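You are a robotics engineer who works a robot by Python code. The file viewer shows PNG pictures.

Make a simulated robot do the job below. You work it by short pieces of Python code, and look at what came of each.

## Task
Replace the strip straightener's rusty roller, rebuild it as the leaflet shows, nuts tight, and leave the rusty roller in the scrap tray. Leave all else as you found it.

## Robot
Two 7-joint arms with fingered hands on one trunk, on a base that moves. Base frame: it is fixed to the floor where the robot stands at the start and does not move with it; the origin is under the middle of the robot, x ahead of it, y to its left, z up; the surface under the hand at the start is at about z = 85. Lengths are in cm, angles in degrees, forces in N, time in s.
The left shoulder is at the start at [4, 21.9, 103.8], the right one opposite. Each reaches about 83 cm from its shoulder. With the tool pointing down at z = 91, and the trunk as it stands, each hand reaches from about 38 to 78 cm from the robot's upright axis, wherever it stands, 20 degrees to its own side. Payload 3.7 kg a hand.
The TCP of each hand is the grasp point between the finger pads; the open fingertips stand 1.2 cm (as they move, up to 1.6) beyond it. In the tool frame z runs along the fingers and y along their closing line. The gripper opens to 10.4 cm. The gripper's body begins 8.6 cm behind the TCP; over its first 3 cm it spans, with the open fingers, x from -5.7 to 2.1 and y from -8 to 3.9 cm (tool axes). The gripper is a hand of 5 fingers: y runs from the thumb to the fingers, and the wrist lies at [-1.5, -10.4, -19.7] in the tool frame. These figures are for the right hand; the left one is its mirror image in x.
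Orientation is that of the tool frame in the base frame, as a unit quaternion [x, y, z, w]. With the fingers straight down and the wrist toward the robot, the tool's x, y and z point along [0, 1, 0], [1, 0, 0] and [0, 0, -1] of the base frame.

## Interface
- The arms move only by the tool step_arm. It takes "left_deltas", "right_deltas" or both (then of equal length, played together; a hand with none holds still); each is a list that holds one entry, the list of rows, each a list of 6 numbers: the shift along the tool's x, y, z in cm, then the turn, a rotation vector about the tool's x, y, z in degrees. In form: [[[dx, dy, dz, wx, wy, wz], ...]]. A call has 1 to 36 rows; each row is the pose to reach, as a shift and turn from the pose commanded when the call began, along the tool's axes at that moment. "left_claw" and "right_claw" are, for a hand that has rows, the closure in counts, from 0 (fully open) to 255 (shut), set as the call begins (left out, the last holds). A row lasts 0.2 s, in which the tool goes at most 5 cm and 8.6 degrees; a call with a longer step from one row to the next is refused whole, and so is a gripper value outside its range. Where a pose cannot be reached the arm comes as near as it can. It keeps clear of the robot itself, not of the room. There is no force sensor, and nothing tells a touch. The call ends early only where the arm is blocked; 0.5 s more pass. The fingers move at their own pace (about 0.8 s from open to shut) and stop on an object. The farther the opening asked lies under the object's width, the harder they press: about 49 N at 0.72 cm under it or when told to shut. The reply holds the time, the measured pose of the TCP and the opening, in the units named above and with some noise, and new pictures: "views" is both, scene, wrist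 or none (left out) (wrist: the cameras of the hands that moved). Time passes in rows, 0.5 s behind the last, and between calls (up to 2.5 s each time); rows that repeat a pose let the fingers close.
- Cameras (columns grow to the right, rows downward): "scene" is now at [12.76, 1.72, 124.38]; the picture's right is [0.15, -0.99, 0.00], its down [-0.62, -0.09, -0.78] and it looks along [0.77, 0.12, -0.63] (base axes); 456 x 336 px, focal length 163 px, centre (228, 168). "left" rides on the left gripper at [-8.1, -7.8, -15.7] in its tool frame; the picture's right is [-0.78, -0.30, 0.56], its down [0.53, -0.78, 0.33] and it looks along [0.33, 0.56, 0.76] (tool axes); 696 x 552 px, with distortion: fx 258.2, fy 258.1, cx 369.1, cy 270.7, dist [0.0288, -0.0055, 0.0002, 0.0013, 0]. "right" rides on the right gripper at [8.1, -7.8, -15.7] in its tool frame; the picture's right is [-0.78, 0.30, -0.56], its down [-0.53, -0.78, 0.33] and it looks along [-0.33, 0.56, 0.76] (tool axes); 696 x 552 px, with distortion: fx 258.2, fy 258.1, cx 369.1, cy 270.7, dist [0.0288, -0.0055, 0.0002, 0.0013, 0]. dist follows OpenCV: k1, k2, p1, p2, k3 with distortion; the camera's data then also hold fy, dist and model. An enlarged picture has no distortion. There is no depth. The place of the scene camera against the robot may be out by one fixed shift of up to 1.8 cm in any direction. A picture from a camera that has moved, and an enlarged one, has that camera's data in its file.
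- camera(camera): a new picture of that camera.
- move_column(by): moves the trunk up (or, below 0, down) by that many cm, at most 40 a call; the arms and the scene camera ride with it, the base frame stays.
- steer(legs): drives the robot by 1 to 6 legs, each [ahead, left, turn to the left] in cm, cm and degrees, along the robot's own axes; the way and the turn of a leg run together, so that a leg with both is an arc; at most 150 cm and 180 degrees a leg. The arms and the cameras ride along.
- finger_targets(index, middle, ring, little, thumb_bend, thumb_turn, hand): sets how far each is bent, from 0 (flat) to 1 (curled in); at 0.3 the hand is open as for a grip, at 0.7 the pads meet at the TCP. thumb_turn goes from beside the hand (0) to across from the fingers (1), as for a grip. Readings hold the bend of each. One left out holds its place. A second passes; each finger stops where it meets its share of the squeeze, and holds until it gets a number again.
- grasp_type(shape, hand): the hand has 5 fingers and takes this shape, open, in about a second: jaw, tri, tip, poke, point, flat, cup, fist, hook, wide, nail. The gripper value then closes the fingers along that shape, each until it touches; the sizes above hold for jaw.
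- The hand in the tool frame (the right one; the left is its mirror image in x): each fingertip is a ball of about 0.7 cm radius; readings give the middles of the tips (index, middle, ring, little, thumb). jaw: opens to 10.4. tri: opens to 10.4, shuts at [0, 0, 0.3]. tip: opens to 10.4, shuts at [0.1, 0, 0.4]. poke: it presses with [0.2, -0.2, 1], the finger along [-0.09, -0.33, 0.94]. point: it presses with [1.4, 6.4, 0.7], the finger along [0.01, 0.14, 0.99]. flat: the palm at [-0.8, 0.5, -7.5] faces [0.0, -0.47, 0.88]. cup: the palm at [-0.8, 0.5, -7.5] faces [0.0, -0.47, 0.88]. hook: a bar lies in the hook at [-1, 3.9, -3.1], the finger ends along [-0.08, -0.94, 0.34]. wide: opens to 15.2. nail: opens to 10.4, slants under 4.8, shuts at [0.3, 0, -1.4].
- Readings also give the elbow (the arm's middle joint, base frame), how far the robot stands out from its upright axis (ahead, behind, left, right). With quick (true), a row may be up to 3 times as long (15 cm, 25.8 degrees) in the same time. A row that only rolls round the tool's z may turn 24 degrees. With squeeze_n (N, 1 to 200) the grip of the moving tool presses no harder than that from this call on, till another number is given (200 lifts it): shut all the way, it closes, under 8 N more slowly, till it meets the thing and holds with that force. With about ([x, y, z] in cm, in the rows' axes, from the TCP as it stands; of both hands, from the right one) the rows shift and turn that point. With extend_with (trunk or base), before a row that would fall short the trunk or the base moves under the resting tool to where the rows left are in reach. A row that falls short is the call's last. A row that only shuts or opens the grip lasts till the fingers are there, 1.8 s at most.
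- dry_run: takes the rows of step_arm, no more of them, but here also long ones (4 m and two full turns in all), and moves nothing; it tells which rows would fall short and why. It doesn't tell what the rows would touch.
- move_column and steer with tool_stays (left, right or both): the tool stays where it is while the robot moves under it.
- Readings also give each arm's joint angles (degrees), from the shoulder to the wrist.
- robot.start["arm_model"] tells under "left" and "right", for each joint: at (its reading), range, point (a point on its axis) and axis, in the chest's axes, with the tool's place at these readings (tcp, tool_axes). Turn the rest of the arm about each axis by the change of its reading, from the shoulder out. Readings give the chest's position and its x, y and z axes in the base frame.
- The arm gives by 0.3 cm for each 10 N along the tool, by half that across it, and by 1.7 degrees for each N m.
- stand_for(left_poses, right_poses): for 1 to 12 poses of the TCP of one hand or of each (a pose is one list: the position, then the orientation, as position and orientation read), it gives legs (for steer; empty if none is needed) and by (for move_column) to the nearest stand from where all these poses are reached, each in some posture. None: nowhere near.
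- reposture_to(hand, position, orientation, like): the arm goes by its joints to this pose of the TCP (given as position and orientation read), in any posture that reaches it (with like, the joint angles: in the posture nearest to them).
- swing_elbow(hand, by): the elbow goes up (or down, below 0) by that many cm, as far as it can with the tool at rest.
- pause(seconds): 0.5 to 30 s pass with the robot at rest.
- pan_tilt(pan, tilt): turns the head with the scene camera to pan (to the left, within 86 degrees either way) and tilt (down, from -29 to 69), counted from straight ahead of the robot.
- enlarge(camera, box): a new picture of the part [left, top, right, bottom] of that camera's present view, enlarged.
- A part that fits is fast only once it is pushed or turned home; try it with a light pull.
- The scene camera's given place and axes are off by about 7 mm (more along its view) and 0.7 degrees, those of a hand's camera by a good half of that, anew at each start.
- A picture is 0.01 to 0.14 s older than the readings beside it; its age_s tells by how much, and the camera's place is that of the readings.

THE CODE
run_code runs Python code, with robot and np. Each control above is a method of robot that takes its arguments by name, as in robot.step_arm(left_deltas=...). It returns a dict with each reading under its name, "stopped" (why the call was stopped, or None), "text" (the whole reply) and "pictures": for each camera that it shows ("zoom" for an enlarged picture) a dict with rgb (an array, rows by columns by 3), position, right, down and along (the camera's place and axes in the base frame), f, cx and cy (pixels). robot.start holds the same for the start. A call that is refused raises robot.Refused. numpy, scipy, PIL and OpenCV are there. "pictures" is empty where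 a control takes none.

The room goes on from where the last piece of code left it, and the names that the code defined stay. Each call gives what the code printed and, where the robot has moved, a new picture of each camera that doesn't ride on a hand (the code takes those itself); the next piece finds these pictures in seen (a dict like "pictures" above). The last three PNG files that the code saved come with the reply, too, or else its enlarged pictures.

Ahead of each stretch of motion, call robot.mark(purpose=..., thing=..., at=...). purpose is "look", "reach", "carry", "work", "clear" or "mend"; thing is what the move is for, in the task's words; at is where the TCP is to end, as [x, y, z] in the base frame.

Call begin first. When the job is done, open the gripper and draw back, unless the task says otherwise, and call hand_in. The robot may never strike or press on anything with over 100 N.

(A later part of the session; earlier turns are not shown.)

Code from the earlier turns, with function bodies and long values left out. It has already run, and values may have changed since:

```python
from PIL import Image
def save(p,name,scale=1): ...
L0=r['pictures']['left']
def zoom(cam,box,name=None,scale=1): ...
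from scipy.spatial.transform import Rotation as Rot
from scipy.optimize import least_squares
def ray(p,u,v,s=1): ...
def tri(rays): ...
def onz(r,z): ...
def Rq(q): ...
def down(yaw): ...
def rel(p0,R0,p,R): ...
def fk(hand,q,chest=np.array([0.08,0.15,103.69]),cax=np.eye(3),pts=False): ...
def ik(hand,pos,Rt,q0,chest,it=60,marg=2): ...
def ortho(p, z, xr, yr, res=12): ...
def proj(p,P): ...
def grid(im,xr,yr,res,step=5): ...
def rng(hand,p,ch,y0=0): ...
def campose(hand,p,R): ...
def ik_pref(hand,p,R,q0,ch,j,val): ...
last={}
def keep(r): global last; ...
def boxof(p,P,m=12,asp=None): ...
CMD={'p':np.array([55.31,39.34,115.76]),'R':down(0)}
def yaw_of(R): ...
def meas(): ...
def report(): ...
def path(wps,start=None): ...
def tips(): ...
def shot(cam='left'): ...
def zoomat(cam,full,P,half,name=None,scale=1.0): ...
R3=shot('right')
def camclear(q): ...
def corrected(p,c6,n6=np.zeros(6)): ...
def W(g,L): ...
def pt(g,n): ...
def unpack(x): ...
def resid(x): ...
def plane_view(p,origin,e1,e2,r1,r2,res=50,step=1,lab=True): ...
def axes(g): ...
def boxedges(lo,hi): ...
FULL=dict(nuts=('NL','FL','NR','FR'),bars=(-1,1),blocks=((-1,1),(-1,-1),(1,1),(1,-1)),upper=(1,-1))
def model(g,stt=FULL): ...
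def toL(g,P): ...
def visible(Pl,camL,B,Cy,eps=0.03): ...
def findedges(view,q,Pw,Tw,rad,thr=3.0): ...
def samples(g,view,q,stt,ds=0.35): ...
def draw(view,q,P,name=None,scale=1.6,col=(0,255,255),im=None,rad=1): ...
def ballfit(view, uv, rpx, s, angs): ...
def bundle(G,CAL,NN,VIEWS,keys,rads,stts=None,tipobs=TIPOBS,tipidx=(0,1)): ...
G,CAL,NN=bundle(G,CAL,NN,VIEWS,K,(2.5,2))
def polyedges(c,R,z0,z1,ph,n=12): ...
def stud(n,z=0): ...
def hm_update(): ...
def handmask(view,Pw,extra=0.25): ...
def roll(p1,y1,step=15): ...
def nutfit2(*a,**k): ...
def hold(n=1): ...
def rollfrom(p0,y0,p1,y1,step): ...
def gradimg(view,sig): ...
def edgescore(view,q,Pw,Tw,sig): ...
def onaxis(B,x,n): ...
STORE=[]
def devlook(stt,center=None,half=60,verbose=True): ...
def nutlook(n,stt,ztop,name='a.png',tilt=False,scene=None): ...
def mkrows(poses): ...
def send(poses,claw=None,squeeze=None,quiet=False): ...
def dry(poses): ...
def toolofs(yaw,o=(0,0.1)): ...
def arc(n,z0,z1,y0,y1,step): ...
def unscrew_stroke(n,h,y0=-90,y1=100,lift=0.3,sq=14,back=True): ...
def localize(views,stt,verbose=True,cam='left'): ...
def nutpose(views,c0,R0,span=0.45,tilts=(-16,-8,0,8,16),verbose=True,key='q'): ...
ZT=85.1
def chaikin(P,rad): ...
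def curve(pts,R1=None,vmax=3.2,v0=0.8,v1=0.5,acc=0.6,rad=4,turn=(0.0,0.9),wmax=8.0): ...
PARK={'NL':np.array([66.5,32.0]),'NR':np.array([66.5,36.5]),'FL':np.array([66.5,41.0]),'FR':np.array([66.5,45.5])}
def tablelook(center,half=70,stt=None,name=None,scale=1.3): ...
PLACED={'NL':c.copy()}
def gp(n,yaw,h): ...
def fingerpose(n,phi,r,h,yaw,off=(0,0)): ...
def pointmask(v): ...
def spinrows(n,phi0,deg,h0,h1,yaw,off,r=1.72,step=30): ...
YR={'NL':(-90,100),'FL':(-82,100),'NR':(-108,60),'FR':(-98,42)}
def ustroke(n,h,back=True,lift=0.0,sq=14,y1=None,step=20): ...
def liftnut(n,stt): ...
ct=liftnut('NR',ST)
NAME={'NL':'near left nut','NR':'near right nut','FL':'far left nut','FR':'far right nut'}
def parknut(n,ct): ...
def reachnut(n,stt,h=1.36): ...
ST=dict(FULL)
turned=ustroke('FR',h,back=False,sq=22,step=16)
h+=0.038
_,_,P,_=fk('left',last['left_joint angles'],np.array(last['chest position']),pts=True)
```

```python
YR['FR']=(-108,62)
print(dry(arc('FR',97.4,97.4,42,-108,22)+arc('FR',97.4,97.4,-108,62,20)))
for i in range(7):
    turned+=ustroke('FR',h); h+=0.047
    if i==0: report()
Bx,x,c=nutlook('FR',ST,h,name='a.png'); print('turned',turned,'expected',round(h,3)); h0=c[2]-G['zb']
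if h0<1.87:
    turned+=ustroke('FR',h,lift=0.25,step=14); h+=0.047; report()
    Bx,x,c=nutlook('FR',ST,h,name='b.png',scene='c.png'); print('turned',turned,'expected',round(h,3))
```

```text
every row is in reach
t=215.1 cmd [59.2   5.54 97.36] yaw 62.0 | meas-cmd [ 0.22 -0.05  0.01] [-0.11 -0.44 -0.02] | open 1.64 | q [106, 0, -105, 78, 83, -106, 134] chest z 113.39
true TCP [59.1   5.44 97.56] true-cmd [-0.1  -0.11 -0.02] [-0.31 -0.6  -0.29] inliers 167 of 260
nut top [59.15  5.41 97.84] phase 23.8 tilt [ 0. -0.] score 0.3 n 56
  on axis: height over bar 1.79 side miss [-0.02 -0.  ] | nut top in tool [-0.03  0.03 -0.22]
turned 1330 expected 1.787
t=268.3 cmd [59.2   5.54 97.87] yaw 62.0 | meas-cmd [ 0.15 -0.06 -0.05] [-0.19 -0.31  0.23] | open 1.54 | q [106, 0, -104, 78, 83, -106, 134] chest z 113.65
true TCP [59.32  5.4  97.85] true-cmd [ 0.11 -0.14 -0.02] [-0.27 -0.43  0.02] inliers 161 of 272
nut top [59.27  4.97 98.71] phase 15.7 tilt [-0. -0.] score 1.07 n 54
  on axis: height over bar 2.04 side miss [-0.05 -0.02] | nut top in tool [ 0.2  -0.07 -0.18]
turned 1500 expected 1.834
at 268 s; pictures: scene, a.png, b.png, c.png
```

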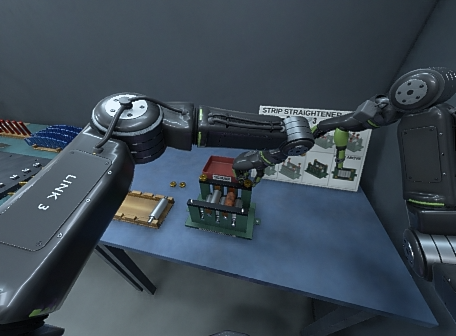

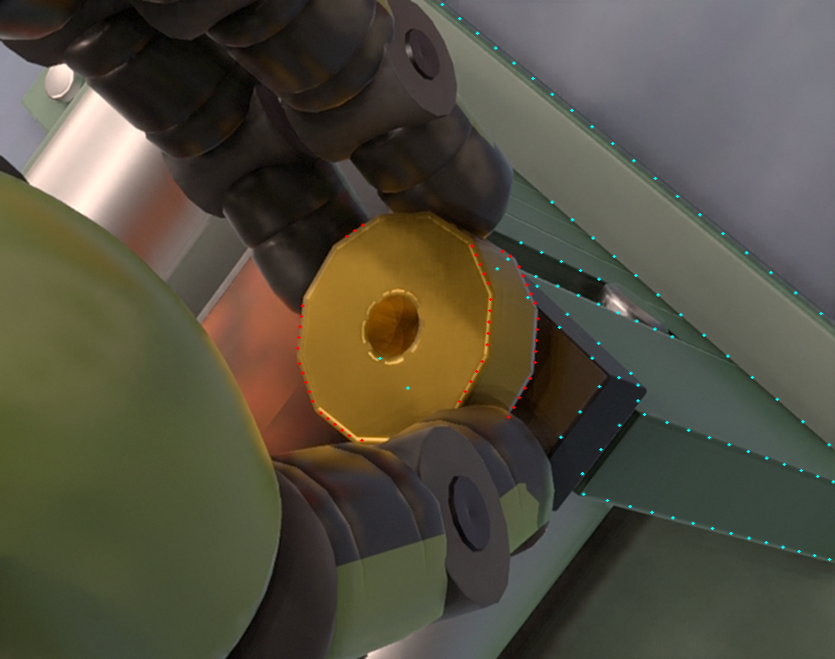

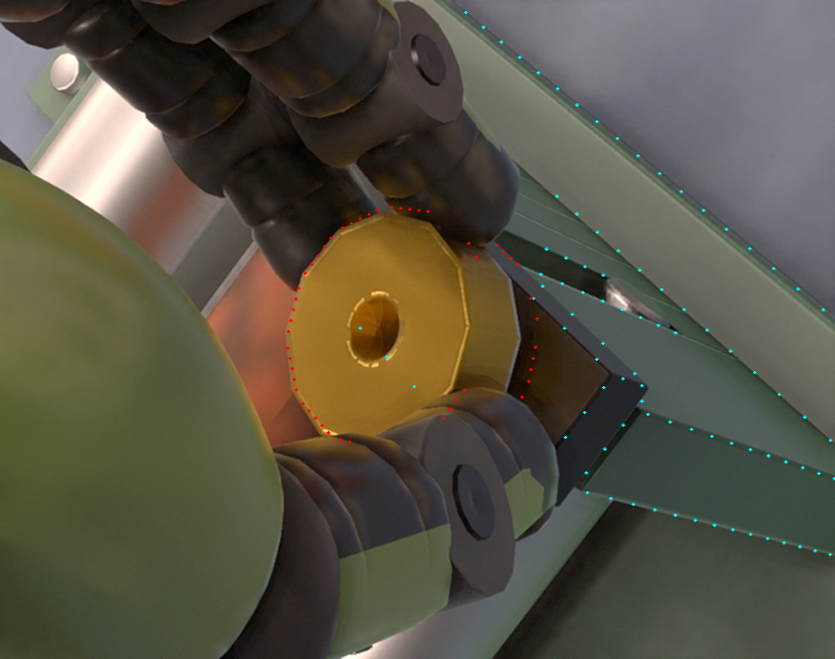

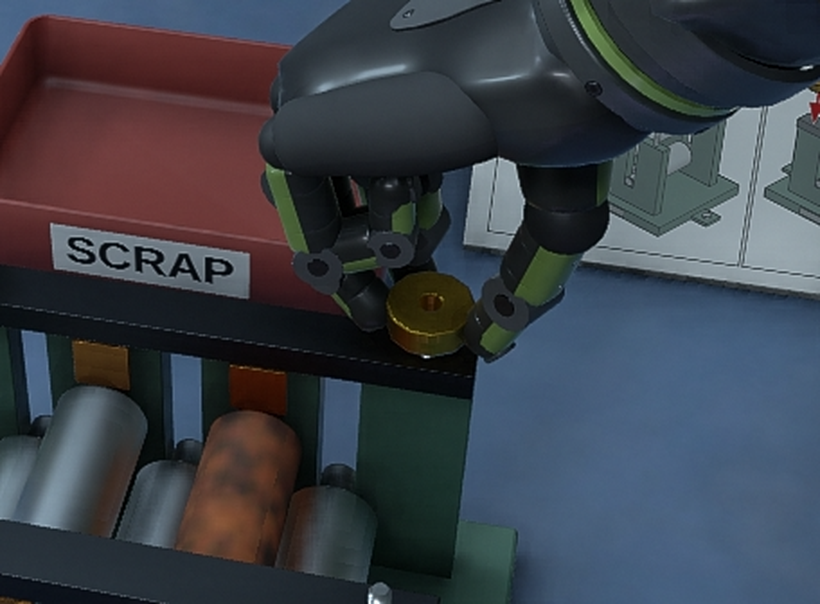

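```python
PARK['FR']=np.array([66.5,40.6]); PARK['FL']=np.array([66.5,45.0])
ct=liftnut('FR',ST)
assert last['left_opening']>1.2
parknut('FR',ct)
ST=dict(FULL); ST['nuts']=()
YR['FL']=(-88,100)
Bx,x,c=reachnut('FL',ST)
```

```text
t=269.6 cmd [ 59.2    5.54 100.67] yaw 62.0 | meas-cmd [-0.12  0.03 -0.08] [ 0.06  0.22 -0.02] | open 1.55 | q [111, 0, -106, 77, 88, -106, 132] chest z 113.72
[[-0.88, 0.99, 0.5], [0.88, 1.52, 0.4], [0.13, -1.94, 0.28]]
true TCP [ 58.92   5.42 100.64] true-cmd [-0.28 -0.12 -0.03] [-0.07  0.21 -0.02] inliers 229 of 365
nut centre [ 58.47   5.58 100.2 ] axis [ 0.027 -0.016  1.   ] tilt 1.8 score 35.4 of 50
in tool [ 0.464 -0.072  0.434] [-0.029 -0.004 -1.   ]
t=274.6 cmd [66.54 40.14 86.45] yaw 0.0 | meas-cmd [-0.04 -0.03  0.03] [-0.16  0.16  0.16] | open 1.52 | q [100, 58, -118, 88, 71, -40, 42] chest z 113.25
[[-0.88, 0.99, 0.5], [0.91, 1.39, 0.46], [0.13, -1.94, 0.28]]
nut centre [66.23 40.59 85.71] axis [-0.055  0.002  0.999] tilt 3.1 score 51.7 of 69
placed [66.118 40.459 85.99 ]
17 every row is in reach
t=280.6 cmd [60.21 20.32 97.35] yaw -88.0 | meas-cmd [-0.07 -0.11 -0.  ] [ 0.    0.   -0.05] | open 4.33 | q [97, 43, -94, 80, 125, -69, -57] chest z 113.66
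camera clear 8.5
true TCP [60.02 20.49 97.48] true-cmd [-0.19  0.18  0.13] [ 0.06  0.16 -0.  ] inliers 375 of 502
nut top [60.2  20.43 97.48] phase 29.5 tilt [0. 0.] score 0.78 n 82
  on axis: height over bar 1.466 side miss [0.01 0.01] | nut top in tool [0.19 0.08 0.03]
at 281 s; pictures: scene, c.png, a.png
```

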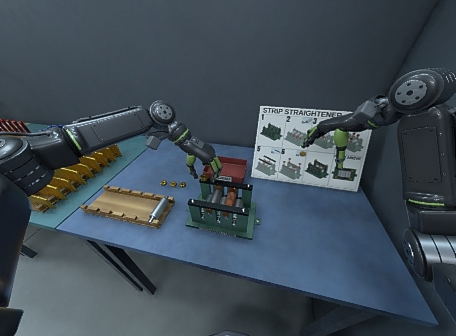

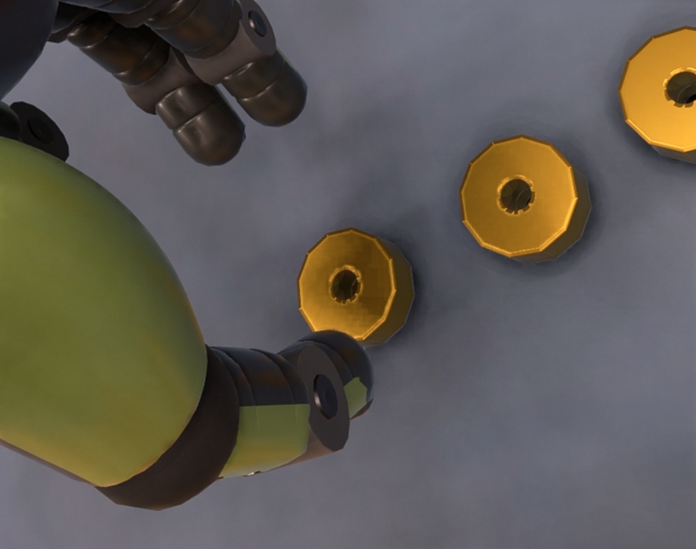

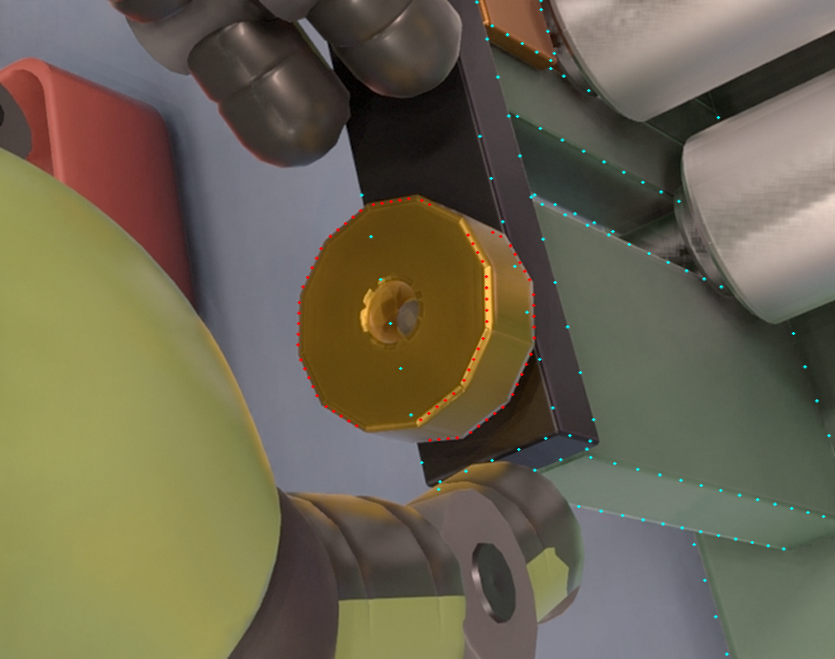

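```python
YR['FL']=(-88,103)
t=dry(arc('FL',97.4,97.4,-88,103,16)); print(t); assert t.startswith('every')
robot.mark(purpose='work',thing=NAME['FL'],at=[float(v) for v in gp('FL',103,1.7)])
h=1.42; turned=ustroke('FL',h,back=False,sq=22,step=16); h+=0.052; report()
for i in range(6):
    turned+=ustroke('FL',h); h+=0.052
Bx,x,c=nutlook('FL',ST,h,name='a.png'); print('turned',turned,'expected',round(h,3)); h0=c[2]-G['zb']
if h0<1.87:
    turned+=ustroke('FL',h,lift=0.25,step=14); h+=0.047; report()
    Bx,x,c=nutlook('FL',ST,h,name='b.png',scene='c.png'); print('turned',turned,'expected',round(h,3))
```

```text
every row is in reach
t=285.4 cmd [60.18 20.51 97.36] yaw 103.0 | meas-cmd [0.08 0.05 0.14] [ 0.39 -0.42  0.33] | open 1.48 | q [111, 13, -118, 73, 101, -109, 155] chest z 113.7
true TCP [60.37 20.42 97.53] true-cmd [ 0.19 -0.1  -0.03] [-0.1  -0.27 -1.27] inliers 298 of 399
nut top [60.3  20.39 97.96] phase 3.7 tilt [0. 0.] score 0.53 n 67
  on axis: height over bar 1.828 side miss [0.02 0.03] | nut top in tool [ 0.14  0.05 -0.29]
turned 1337 expected 1.784
t=341.3 cmd [60.18 20.51 97.87] yaw 103.0 | meas-cmd [ 0.07  0.14 -0.12] [ 0.25 -0.2  -0.03] | open 1.63 | q [113, 12, -120, 73, 103, -108, 154] chest z 113.62
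true TCP [60.34 20.52 97.87] true-cmd [0.16 0.   0.  ] [ 0.3  -0.34  0.02] inliers 333 of 405
nut top [60.65 20.11 98.71] phase 17.1 tilt [-0.  0.] score 0.87 n 54
  on axis: height over bar 1.967 side miss [-0.02 -0.03] | nut top in tool [ 0.18 -0.1  -0.09]
turned 1528 expected 1.831
at 341 s; pictures: scene, a.png, b.png, c.png
```

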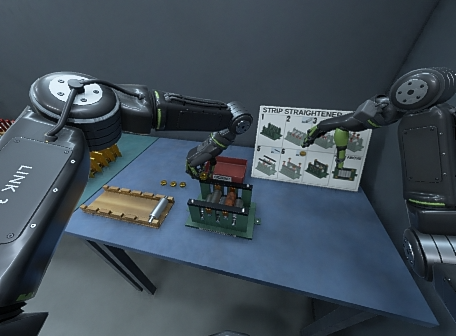

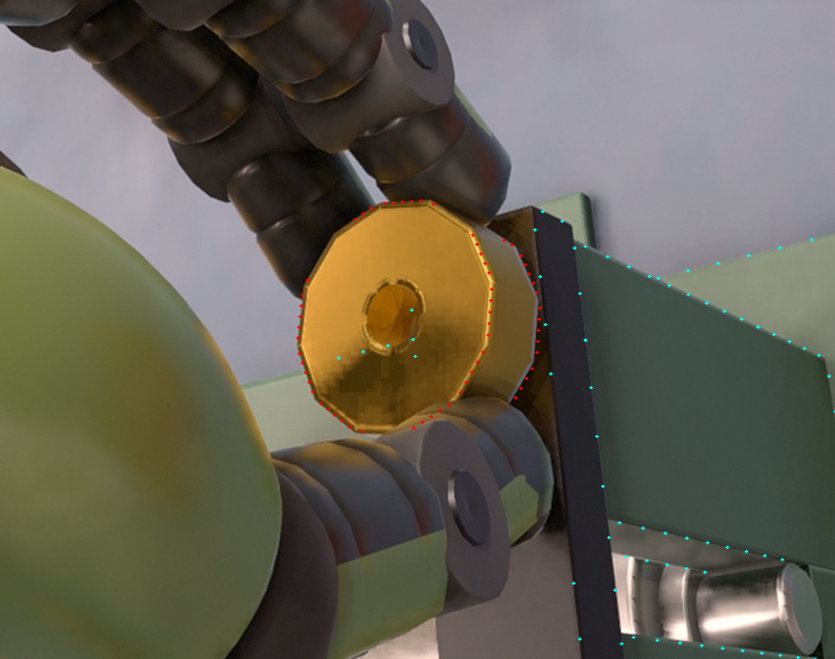

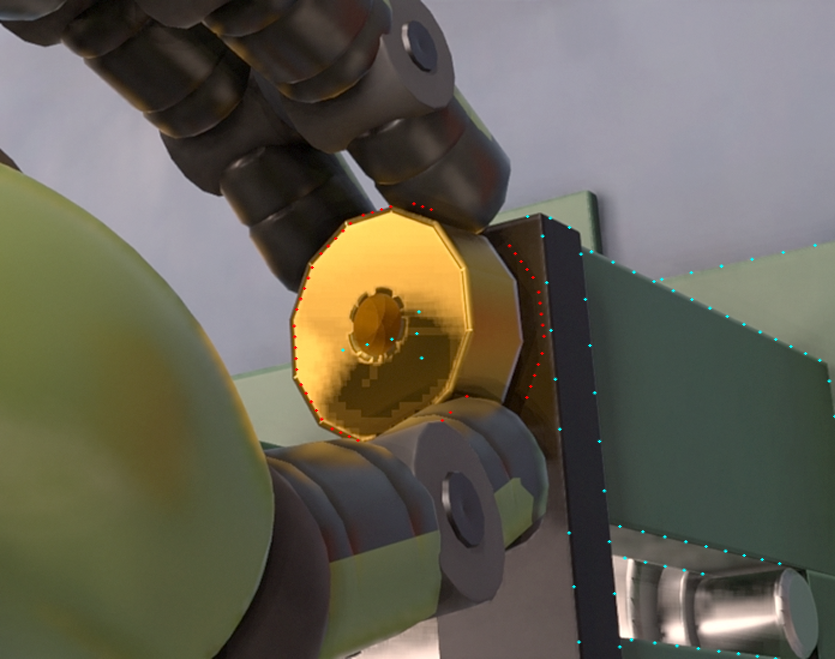

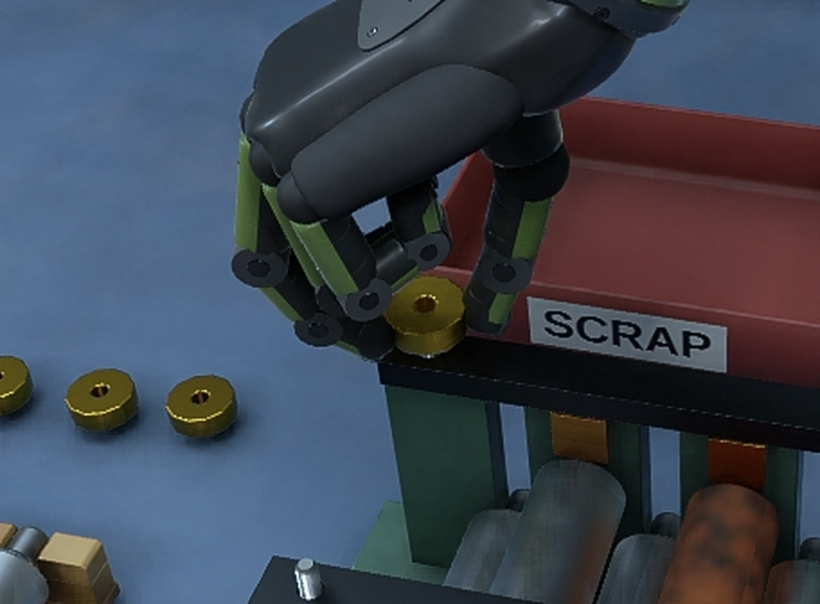

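```python
ct=liftnut('FL',ST)
assert last['left_opening']>1.2
parknut('FL',ct)
Lp=shot(); Sp=shot('scene')
ZLrack=zoomat('left',Lp,[[54,45,87]],200,'a.png',1.5)
ZSrack=zoom('scene',[75,175,185,235],'b.png',2.4)
```

```text
t=343.2 cmd [ 60.18  20.51 100.67] yaw 103.0 | meas-cmd [-0.07  0.24 -0.17] [-0.13  0.1  -0.14] | open 1.79 | q [115, 12, -119, 72, 104, -110, 152] chest z 113.46
[[-0.77, 1.1, 0.39], [0.92, 1.38, 0.44], [0.13, -1.84, 0.16]]
true TCP [ 60.06  20.48 100.58] true-cmd [-0.12 -0.04 -0.09] [-0.17  0.02 -0.1 ] inliers 401 of 476
nut centre [ 59.67  20.46 100.  ] axis [0.018 0.001 1.   ] tilt 1.0 score 38.2 of 44
in tool [0.386 0.075 0.579] [-0.016 -0.006 -1.   ]
t=348.1 cmd [66.46 44.61 86.6 ] yaw 0.0 | meas-cmd [-0.09  0.06 -0.19] [ 0.08 -0.08  0.  ] | open 1.75 | q [103, 60, -124, 83, 80, -35, 31] chest z 113.44
[[-0.84, 1.09, 0.4], [0.92, 1.38, 0.44], [-0.03, -1.93, 0.17]]
nut centre [66.08 44.8  85.95] axis [-0.051 -0.008  0.999] tilt 2.9 score 51.1 of 68
placed [66.059 44.782 85.99 ]
at 350 s; pictures: scene, c.png, a.png, b.png
```

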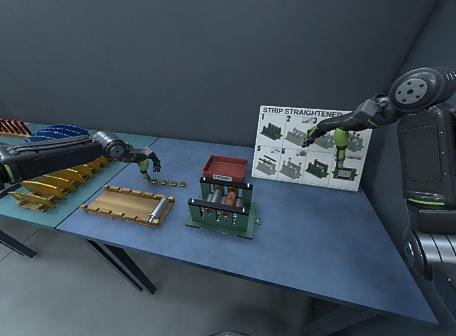

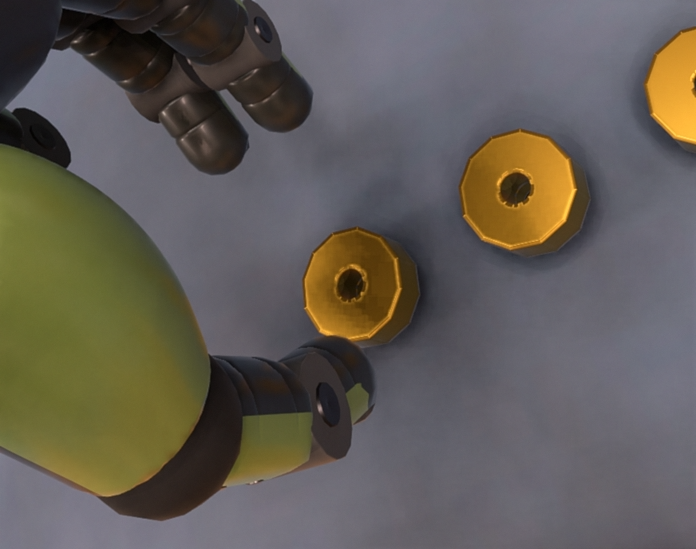

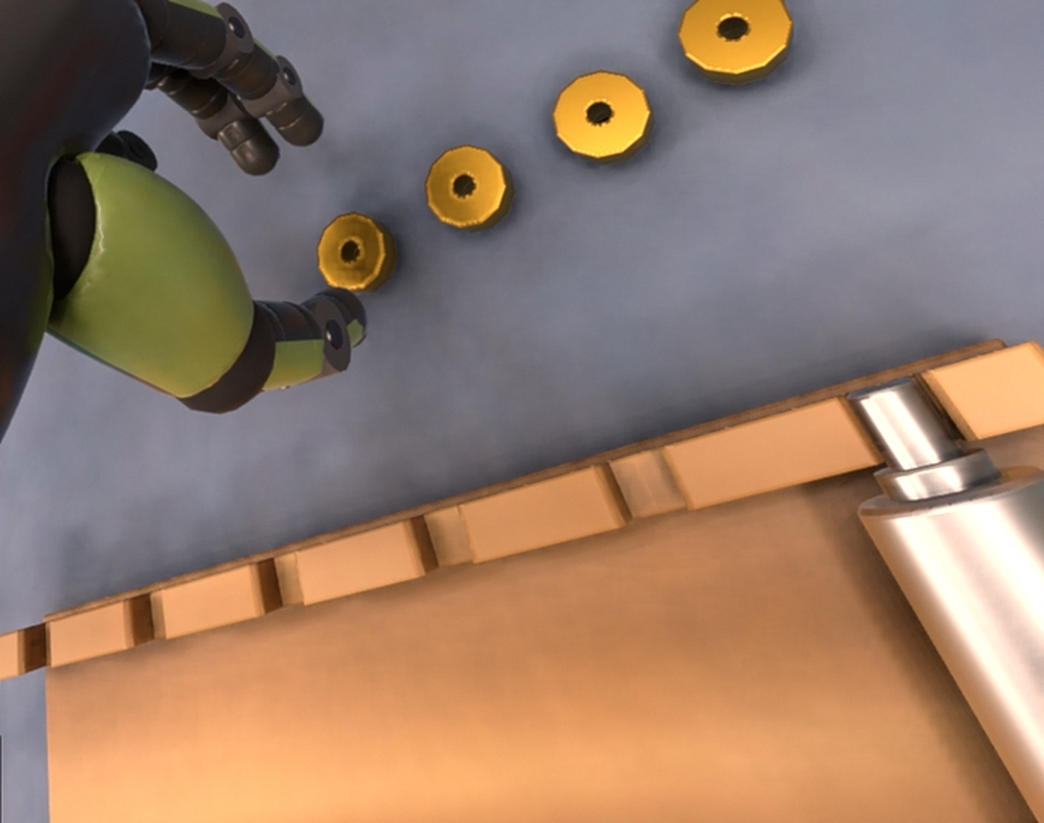

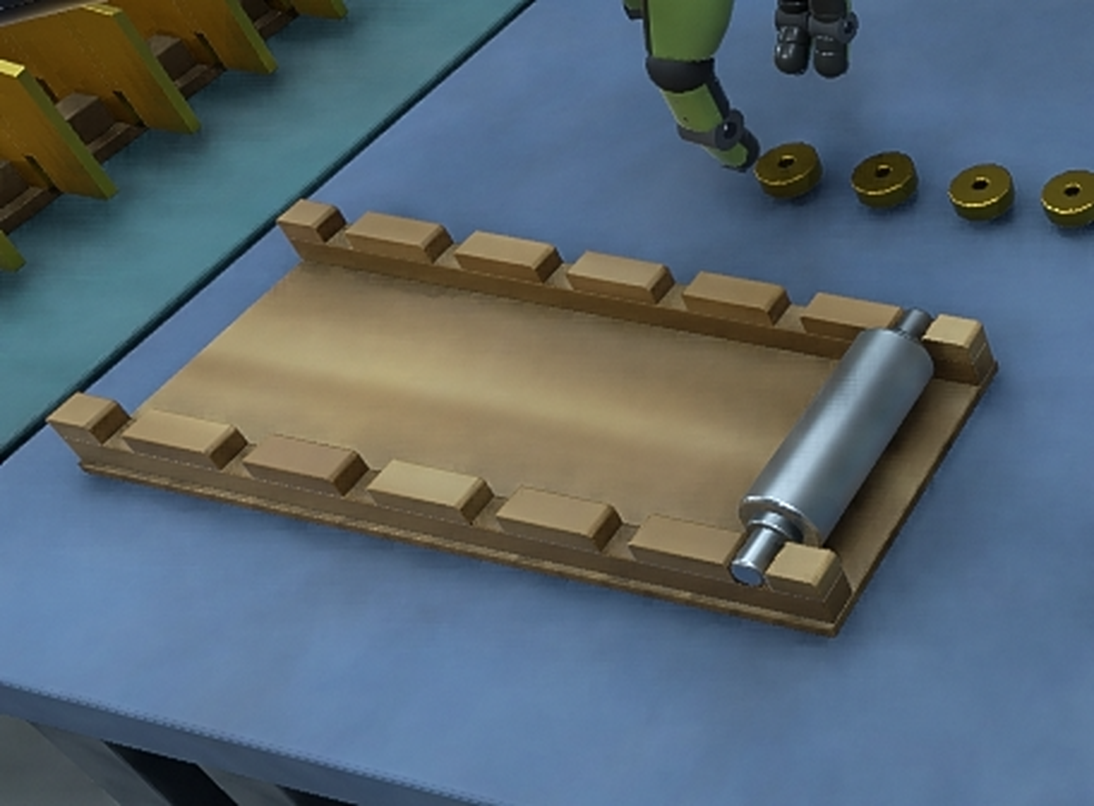

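```python
SA=zoomat('scene',Sp,[W(G,[0,0,-3])[0]],50); localize([SA],ST,cam='scene',verbose=False); print(SA['qual'],SA['n6'])
qS=corrected(ZSrack,CAL['scene'],SA['n6']); qL=corrected(ZLrack,CAL['left'])
for nm,a,b in [('nut FL',(786,162),(350,250)),('nut FR',(883,172),(464,186)),('nut NR',(979,185),(599,112)),('nut NL',(1072,191),(733,27)),
  ('tooth3 far-left',(583,252),(296,551)),('tooth3 near-left',(567,273),(304,604)),('tooth2 far-left',(698,272),(460,506)),('tooth2 near-left',(683,293),(474,562)),('tooth1 far-left',(817,293),(664,448)),('tooth1 near-left',(803,315),(693,509)),('tooth4 near-left',(454,254),(167,638))]:
    print(nm,tri([ray(qS,*a,2.4),ray(qL,*b,1.5)]))
U,V,Z=axes(G)
a=plane_view(qS,W(G,[0,0,87.7-G['zb']])[0],-V,U,(-52,-16),(-11,5),30); b=plane_view(corrected(L0,CAL['left'],NN[0]),W(G,[0,0,87.7-G['zb']])[0],-V,U,(-52,-16),(-11,5),30)
Image.fromarray(np.vstack([a,b])).save('a.png')
```

```text
(597, 655) [-0.018  0.006  0.027  0.001  0.015  0.   ]
nut FL (array([66.073, 44.78 , 86.441]), [0.02, 0.02])
nut FR (array([66.057, 40.434, 86.469]), [0.01, 0.01])
nut NR (array([65.939, 36.075, 86.485]), [0.03, 0.03])
nut NL (array([66.167, 32.12 , 86.479]), [0.02, 0.02])
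tooth3 far-left (array([58.822, 48.843, 87.794]), [0.07, 0.07])
tooth3 near-left (array([57.676, 48.841, 87.872]), [0.03, 0.03])
tooth2 far-left (array([58.417, 43.758, 87.933]), [0.06, 0.06])
tooth2 near-left (array([57.329, 43.84 , 87.933]), [0.03, 0.03])
tooth1 far-left (array([58.076, 38.773, 87.951]), [0.02, 0.02])
tooth1 near-left (array([56.956, 38.811, 87.947]), [0.03, 0.03])
tooth4 near-left (array([58.021, 53.871, 87.78 ]), [0.03, 0.03])
at 350 s; pictures: a.png
```

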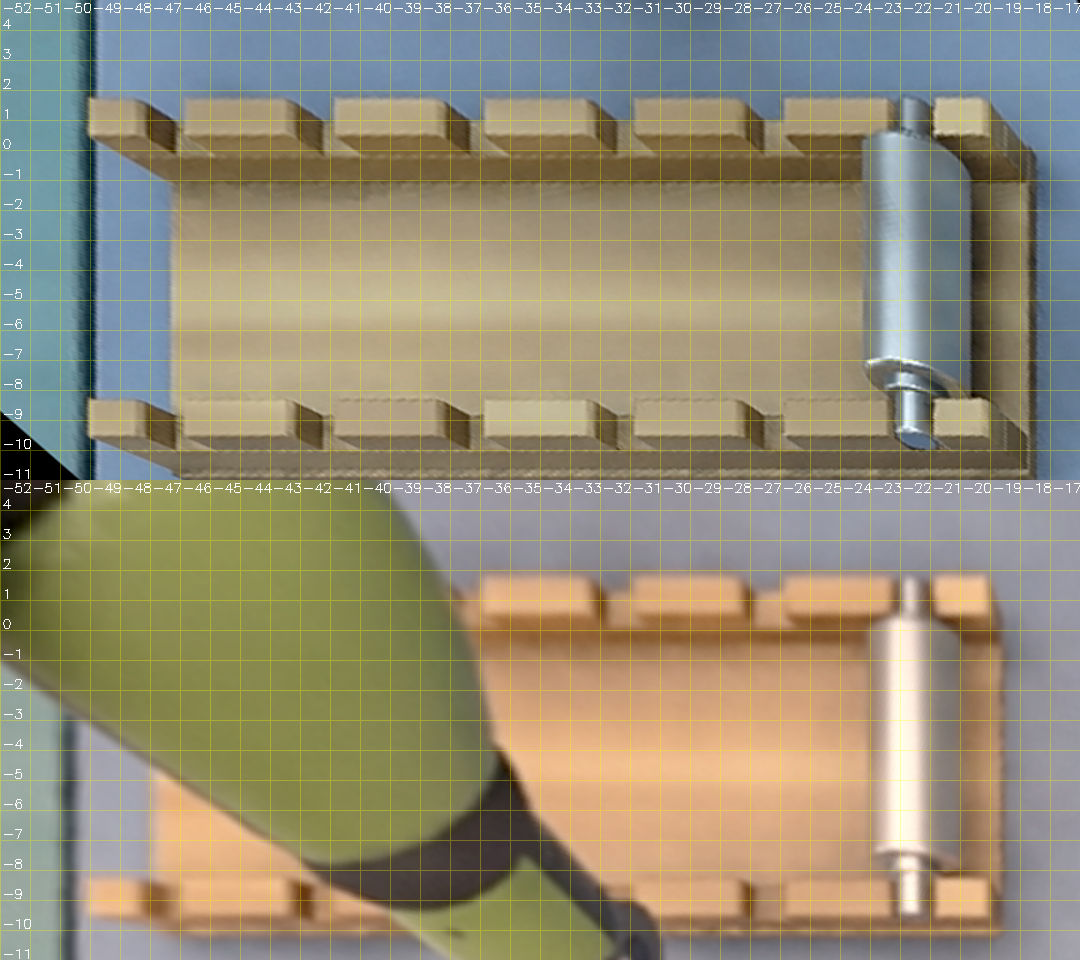

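```python
PLACED.update(FL=np.array([66.07,44.78,85.99]),FR=np.array([66.06,40.43,85.99]),NR=np.array([65.94,36.08,85.99]),NL=np.array([66.17,32.12,85.99]))
PSI=G['psi']; RACK=dict(u=-4.05,z=87.9,vroll=21.45)
def Wz(u,v,z): return W(G,[u,v,z-G['zb']])[0]
tgt=Wz(G['a'],0,95.98); p0=CMD['p']
rows=curve([[65.5,40,101],tgt+[0.3,2,5],tgt+[0,0,2.5],tgt],down(PSI),rad=[6,2,1],v1=0.4); t=dry(rows); print(len(rows),t); assert t.startswith('every')
robot.mark(purpose='reach',thing='far bar',at=[float(v) for v in tgt])
send(rows,claw=165)
def widelook(stt,name=None,verbose=True,center=None,half=230):
    Lf=shot(); A=zoomat('left',Lf,[CMD['p'] if center is None else center],half); A['stt']=stt; localize([A],stt,verbose); STORE.append((A,))
    if name: draw(A,A['q'],samples(G,A,A['q'],stt)[2],name,1.5)
    return A
A=widelook(ST,'a.png',center=Wz(G['a'],-3,96)); pt_,Rt=A['true']; print('bar centre in tool',Rt.inv().apply(Wz(G['a'],0,95.52)-pt_),tips()[[0,1,4]].tolist())
save(shot('right'),'b.png'); zoomat('scene',shot('scene'),[W(G,[0,0,-1])[0]],50,'c.png',2.0);
```

```text
17 every row is in reach
t=354.4 cmd [59.68 12.93 95.98] yaw -4.0 | meas-cmd [-0.19 -0.19 -0.13] [0.17 0.16 0.27] | open 3.52 | q [116, 30, -117, 109, 68, -61, 83] chest z 113.48
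true TCP [59.29 12.69 96.04] true-cmd [-0.39 -0.25  0.06] [0.05 0.12 0.48] inliers 195 of 289
bar centre in tool [0.27  0.372 0.524] [[-0.84, 2.59, 0.43], [0.83, 2.56, 0.38], [0.0, -2.56, 0.33]]
at 354 s; pictures: scene, a.png, b.png, c.png
```

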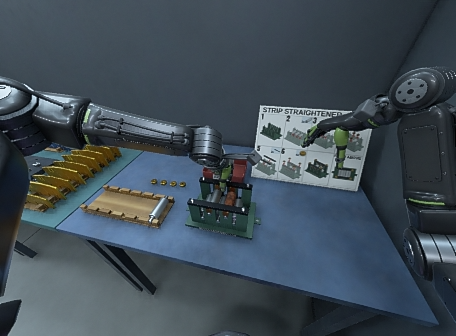

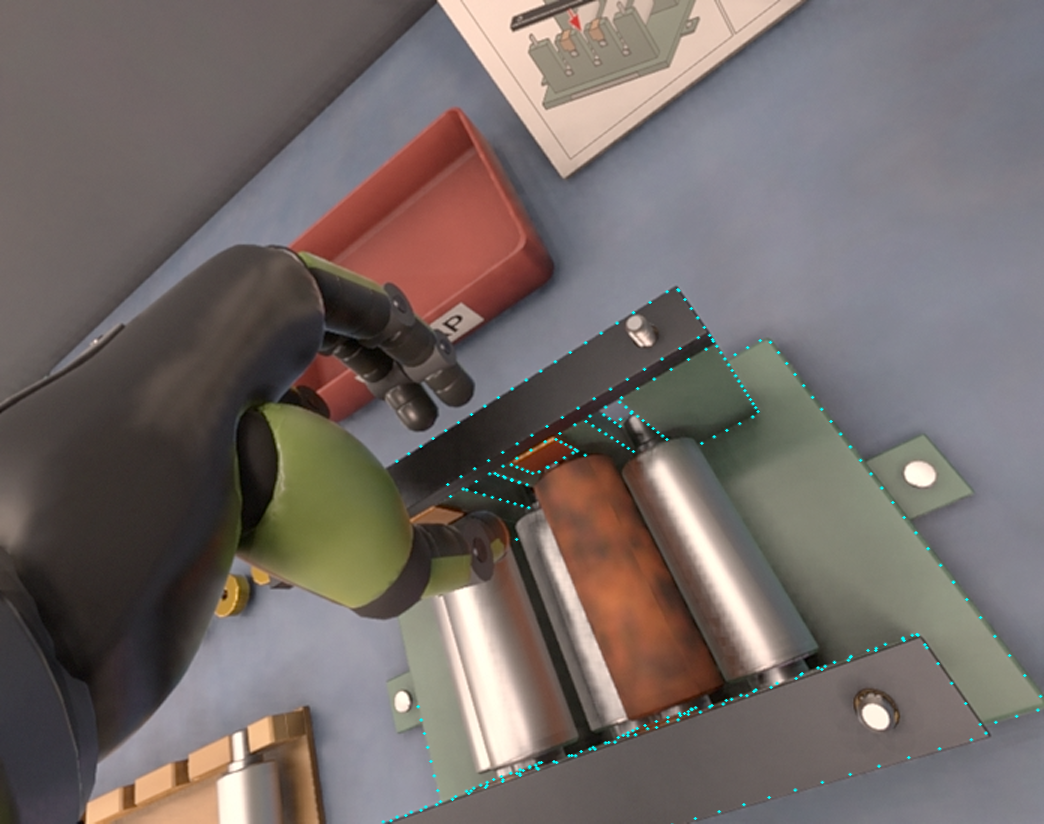

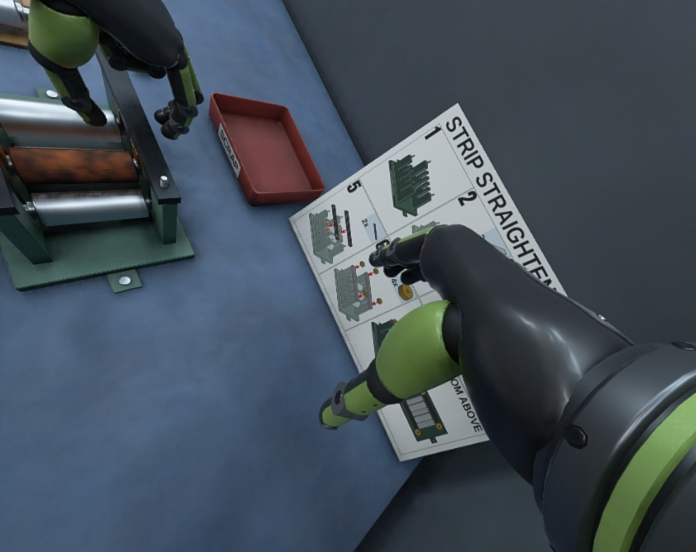

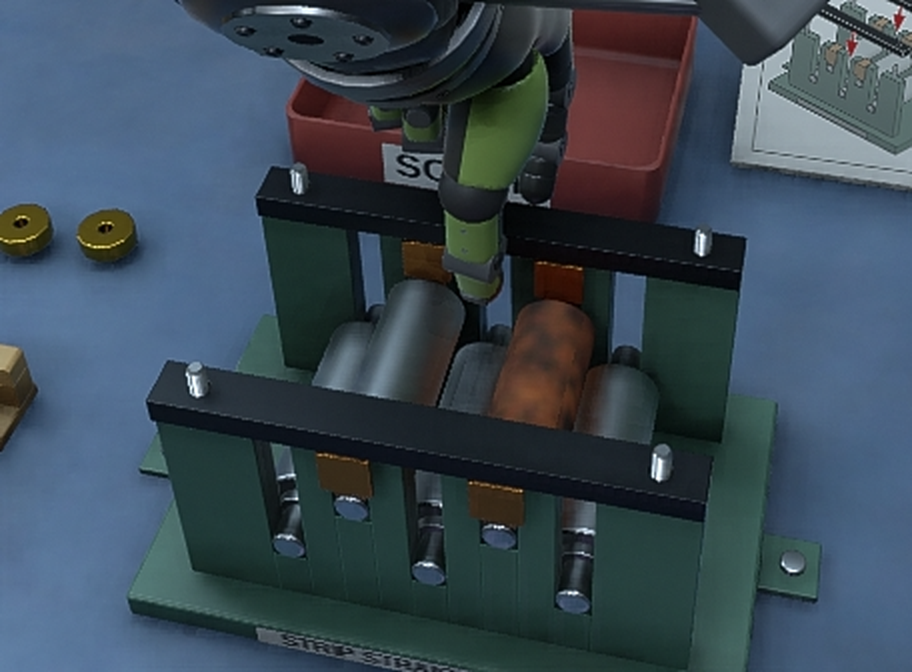

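```python
D=[]
for grp in STORE:
    v=grp[0]
    if v.get('qual') and v['qual'][0]/v['qual'][1]>0.6:
        pt_,Rt=v['true']; p,R=v['meas']; pc,Rc=v['cmd']; D.append((pt_,Rt,p,R,pc,Rc))
        print(round(yaw_of(R)),p.round(0),'true-meas tool',R.inv().apply(pt_-p).round(2),(R.inv()*Rt).as_rotvec(degrees=True).round(2),'| true-cmd world',(pt_-pc).round(2),v['qual'])
def f(x):
    r=[]
    for pt_,Rt,p,R,pc,Rc in D:
        r+=list((pt_-p-R.apply(x[:3])-x[6:9])/0.1)+list(((R.inv()*Rt).as_rotvec(degrees=True)-x[3:6]-R.inv().apply(x[9:12]))/0.13)
    return np.r_[r,x[8]/0.01,x[11]/0.01]
s=least_squares(f,np.zeros(12),loss='soft_l1'); print(s.x,np.std(s.fun))
```

```text
100 [50. 21. 98.] true-meas tool [-0.03 -0.06 -0.08] [-0.04 -0.05  0.12] | true-cmd world [ 0.06 -0.22 -0.28] (264, 327)
100 [51. 21. 98.] true-meas tool [-0.12 -0.11 -0.06] [-0.07  0.01  0.06] | true-cmd world [0.26 0.09 0.06] (255, 333)
100 [ 50.  21. 101.] true-meas tool [-0.06 -0.31 -0.02] [ 0.08 -0.01 -0.05] | true-cmd world [ 0.11 -0.33 -0.13] (313, 397)
-85 [49.  6. 97.] true-meas tool [ 0.11 -0.01 -0.04] [-0.02  0.01 -0.16] | true-cmd world [-0.08  0.08 -0.1 ] (309, 398)
-15 [49.  6. 97.] true-meas tool [-0.12  0.   -0.04] [0.03 0.06 0.33] | true-cmd world [-0.15 -0.27 -0.08] (237, 307)
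-50 [ 49.   6. 100.] true-meas tool [-0.04 -0.08 -0.  ] [-0.03 -0.07 -0.09] | true-cmd world [-0.1   0.08 -0.12] (293, 384)
-108 [49.  6. 97.] true-meas tool [-0.11 -0.04 -0.23] [-0.07  0.   -0.3 ] | true-cmd world [-0.16 -0.    0.23] (303, 381)
60 [49.  6. 97.] true-meas tool [ 0.07 -0.17 -0.1 ] [0.16 0.06 0.07] | true-cmd world [-0.09 -0.1   0.06] (371, 451)
60 [49.  6. 97.] true-meas tool [-0.18 -0.19 -0.09] [ 0.04 -0.15  0.35] | true-cmd world [ 0.11 -0.27  0.05] (363, 453)
60 [50.  6. 97.] true-meas tool [-0.2  -0.03 -0.09] [ 0.13 -0.05  0.05] | true-cmd world [ 0.37 -0.15  0.01] (366, 449)
60 [50.  6. 98.] true-meas tool [-0.05 -0.18  0.01] [-0.04  0.01  0.23] | true-cmd world [ 0.03 -0.27  0.09] (358, 463)
60 [49.  6. 98.] true-meas tool [-0.08 -0.17 -0.11] [ 0.01 -0.    0.01] | true-cmd world [-0.04 -0.24  0.07] (370, 466)
60 [ 49.   6. 101.] true-meas tool [-0.12 -0.16 -0.02] [ 0.08  0.01 -0.11] | true-cmd world [-0.21 -0.42 -0.09] (402, 521)
-98 [59.  5. 97.] true-meas tool [ 0.04 -0.04 -0.01] [-0.04  0.09 -0.06] | true-cmd world [-0.07 -0.04 -0.02] (231, 341)
42 [59.  5. 97.] true-meas tool [-0.13 -0.02  0.01] [-0.1  -0.02 -0.02] | true-cmd world [ 0.19 -0.23  0.04] (145, 220)
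62 [59.  6. 98.] true-meas tool [-0.1  -0.1  -0.03] [-0.   -0.2   0.28] | true-cmd world [-0.1  -0.11 -0.02] (167, 260)
62 [ 59.   6. 101.] true-meas tool [ 0.07 -0.2  -0.05] [ 0.11 -0.07  0.  ] | true-cmd world [-0.28 -0.12 -0.03] (229, 365)
-88 [60. 20. 97.] true-meas tool [-0.11 -0.29 -0.13] [ 0.06 -0.15 -0.05] | true-cmd world [-0.19  0.18  0.13] (375, 502)
103 [60. 21. 97.] true-meas tool [-0.08 -0.14 -0.04] [ 0.26 -0.12  1.13] | true-cmd world [ 0.19 -0.1  -0.03] (298, 399)
103 [60. 21. 98.] true-meas tool [-0.06 -0.15 -0.12] [-0.01 -0.14 -0.05] | true-cmd world [0.16 0.   0.  ] (333, 405)
103 [ 60.  21. 100.] true-meas tool [ 0.11 -0.25 -0.08] [ 0.06 -0.07 -0.04] | true-cmd world [-0.12 -0.04 -0.09] (401, 476)
-4 [59. 13. 96.] true-meas tool [-0.07 -0.19 -0.19] [-0.04 -0.11 -0.21] | true-cmd world [-0.39 -0.25  0.06] (195, 289)
[-0.043 -0.109 -0.064  0.016 -0.028  0.011  0.018 -0.044  0.    -0.026 -0.016  0.   ] 1.0993982416245751
at 354 s; pictures: none, as the robot has not moved
```

```python
Rc_tool=np.array([[-0.78,-0.30,0.56],[0.53,-0.78,0.33],[0.33,0.56,0.76]]).T
CAL['left']=CAL['left'].copy(); CAL['left'][:3]+=Rc_tool.T@np.array([-0.043,-0.109,-0.064])
G['x0']-=0.018; G['y0']+=0.044
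for k in PLACED: PLACED[k]=PLACED[k]+[-0.018,0.044,0]
localize([A],ST); pt_,Rt=A['true']; e=Rt.inv().apply(Wz(G['a'],0,95.52)-pt_); print('bar centre in tool',e)
corr=Rt.apply(e-np.array([0,0.08,0.42])); print(corr)
tgt=CMD['p']+corr
send([(tgt,down(PSI))],quiet=True)
send(hold(1),claw=255,squeeze=16); print(tips()[[0,1,4]].tolist())
A=widelook(ST,None,center=Wz(G['a'],-3,96)); pt_,Rt=A['true']; print('bar centre in tool',Rt.inv().apply(Wz(G['a'],0,95.52)-pt_))
zoomat('left',shot(),[CMD['p']],70,'b.png',1.2);
```

```text
true TCP [59.38 12.76 95.99] true-cmd [-0.3  -0.17  0.01] [0.06 0.11 0.47] inliers 191 of 287
bar centre in tool [0.231 0.264 0.468]
[ 0.198  0.219 -0.048]
t=356.6 cmd [59.88 13.15 95.93] yaw -4.0 | meas-cmd [-0.11 -0.07 -0.12] [0.17 0.16 0.27] | open 1.24 | q [116, 31, -117, 109, 68, -61, 83] chest z 113.48
[[-0.93, 1.28, 0.48], [0.9, 1.28, 0.39], [0.01, -1.46, 0.23]]
true TCP [59.79 13.23 95.79] true-cmd [-0.09  0.08 -0.14] [0.02 0.28 0.36] inliers 193 of 296
bar centre in tool [-0.259 -0.113  0.273]
at 357 s; pictures: scene, b.png
```

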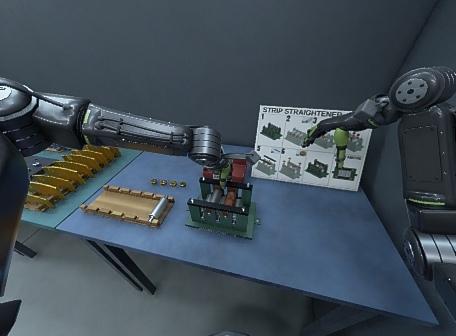

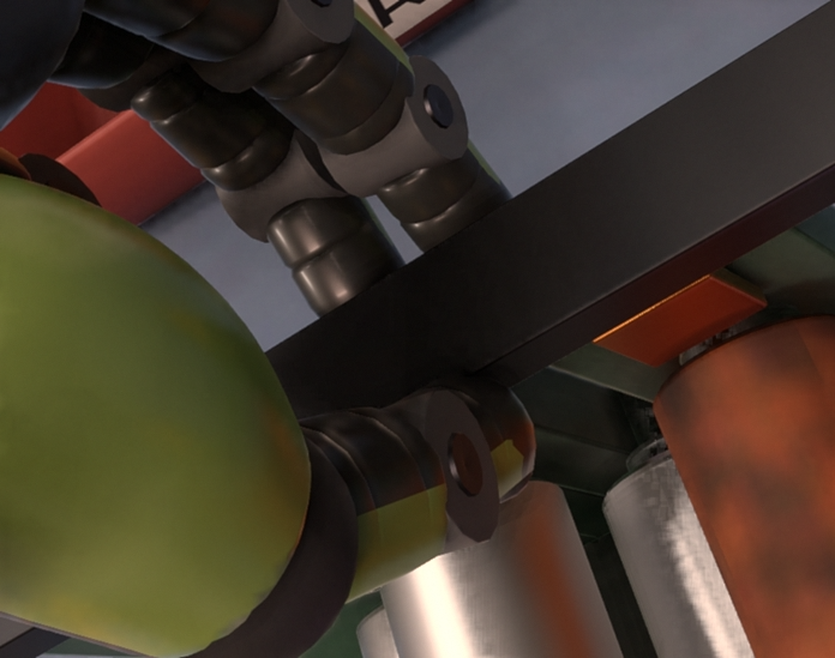

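```python
robot.mark(purpose='carry',thing='far bar',at=[float(v) for v in Wz(RACK['u'],38.9,88.8)])
send(path([(CMD['p']+[0,0,2.0],CMD['R'],0.4),(CMD['p']+[0,0,3.2],CMD['R'],0.6)])); print(tips()[[0,1,4]].tolist())
ST1=dict(ST); ST1['bars']=(-1,)
Ab=widelook(ST1,'a.png',center=Wz(G['a'],-3,97))
Sf=shot('scene'); Sb=zoomat('scene',Sf,[W(G,[2,0,-1])[0]],42,'c.png',2.2); localize([Sb],ST1,cam='scene',verbose=False); print(Sb['qual'],Sb['n6'])
```

```text
t=358.4 cmd [59.88 13.15 99.13] yaw -4.0 | meas-cmd [-0.21  0.02 -0.13] [0.17 0.16 0.27] | open 1.18 | q [118, 31, -115, 108, 73, -63, 79] chest z 113.48
[[-0.93, 1.28, 0.48], [0.9, 1.28, 0.39], [0.01, -1.46, 0.23]]
true TCP [59.62 13.26 98.9 ] true-cmd [-0.26  0.1  -0.23] [0.03 0.23 0.35] inliers 189 of 331
(451, 539) [-0.087  0.03  -0.02   0.009 -0.073  0.029]
at 358 s; pictures: scene, a.png, c.png
```

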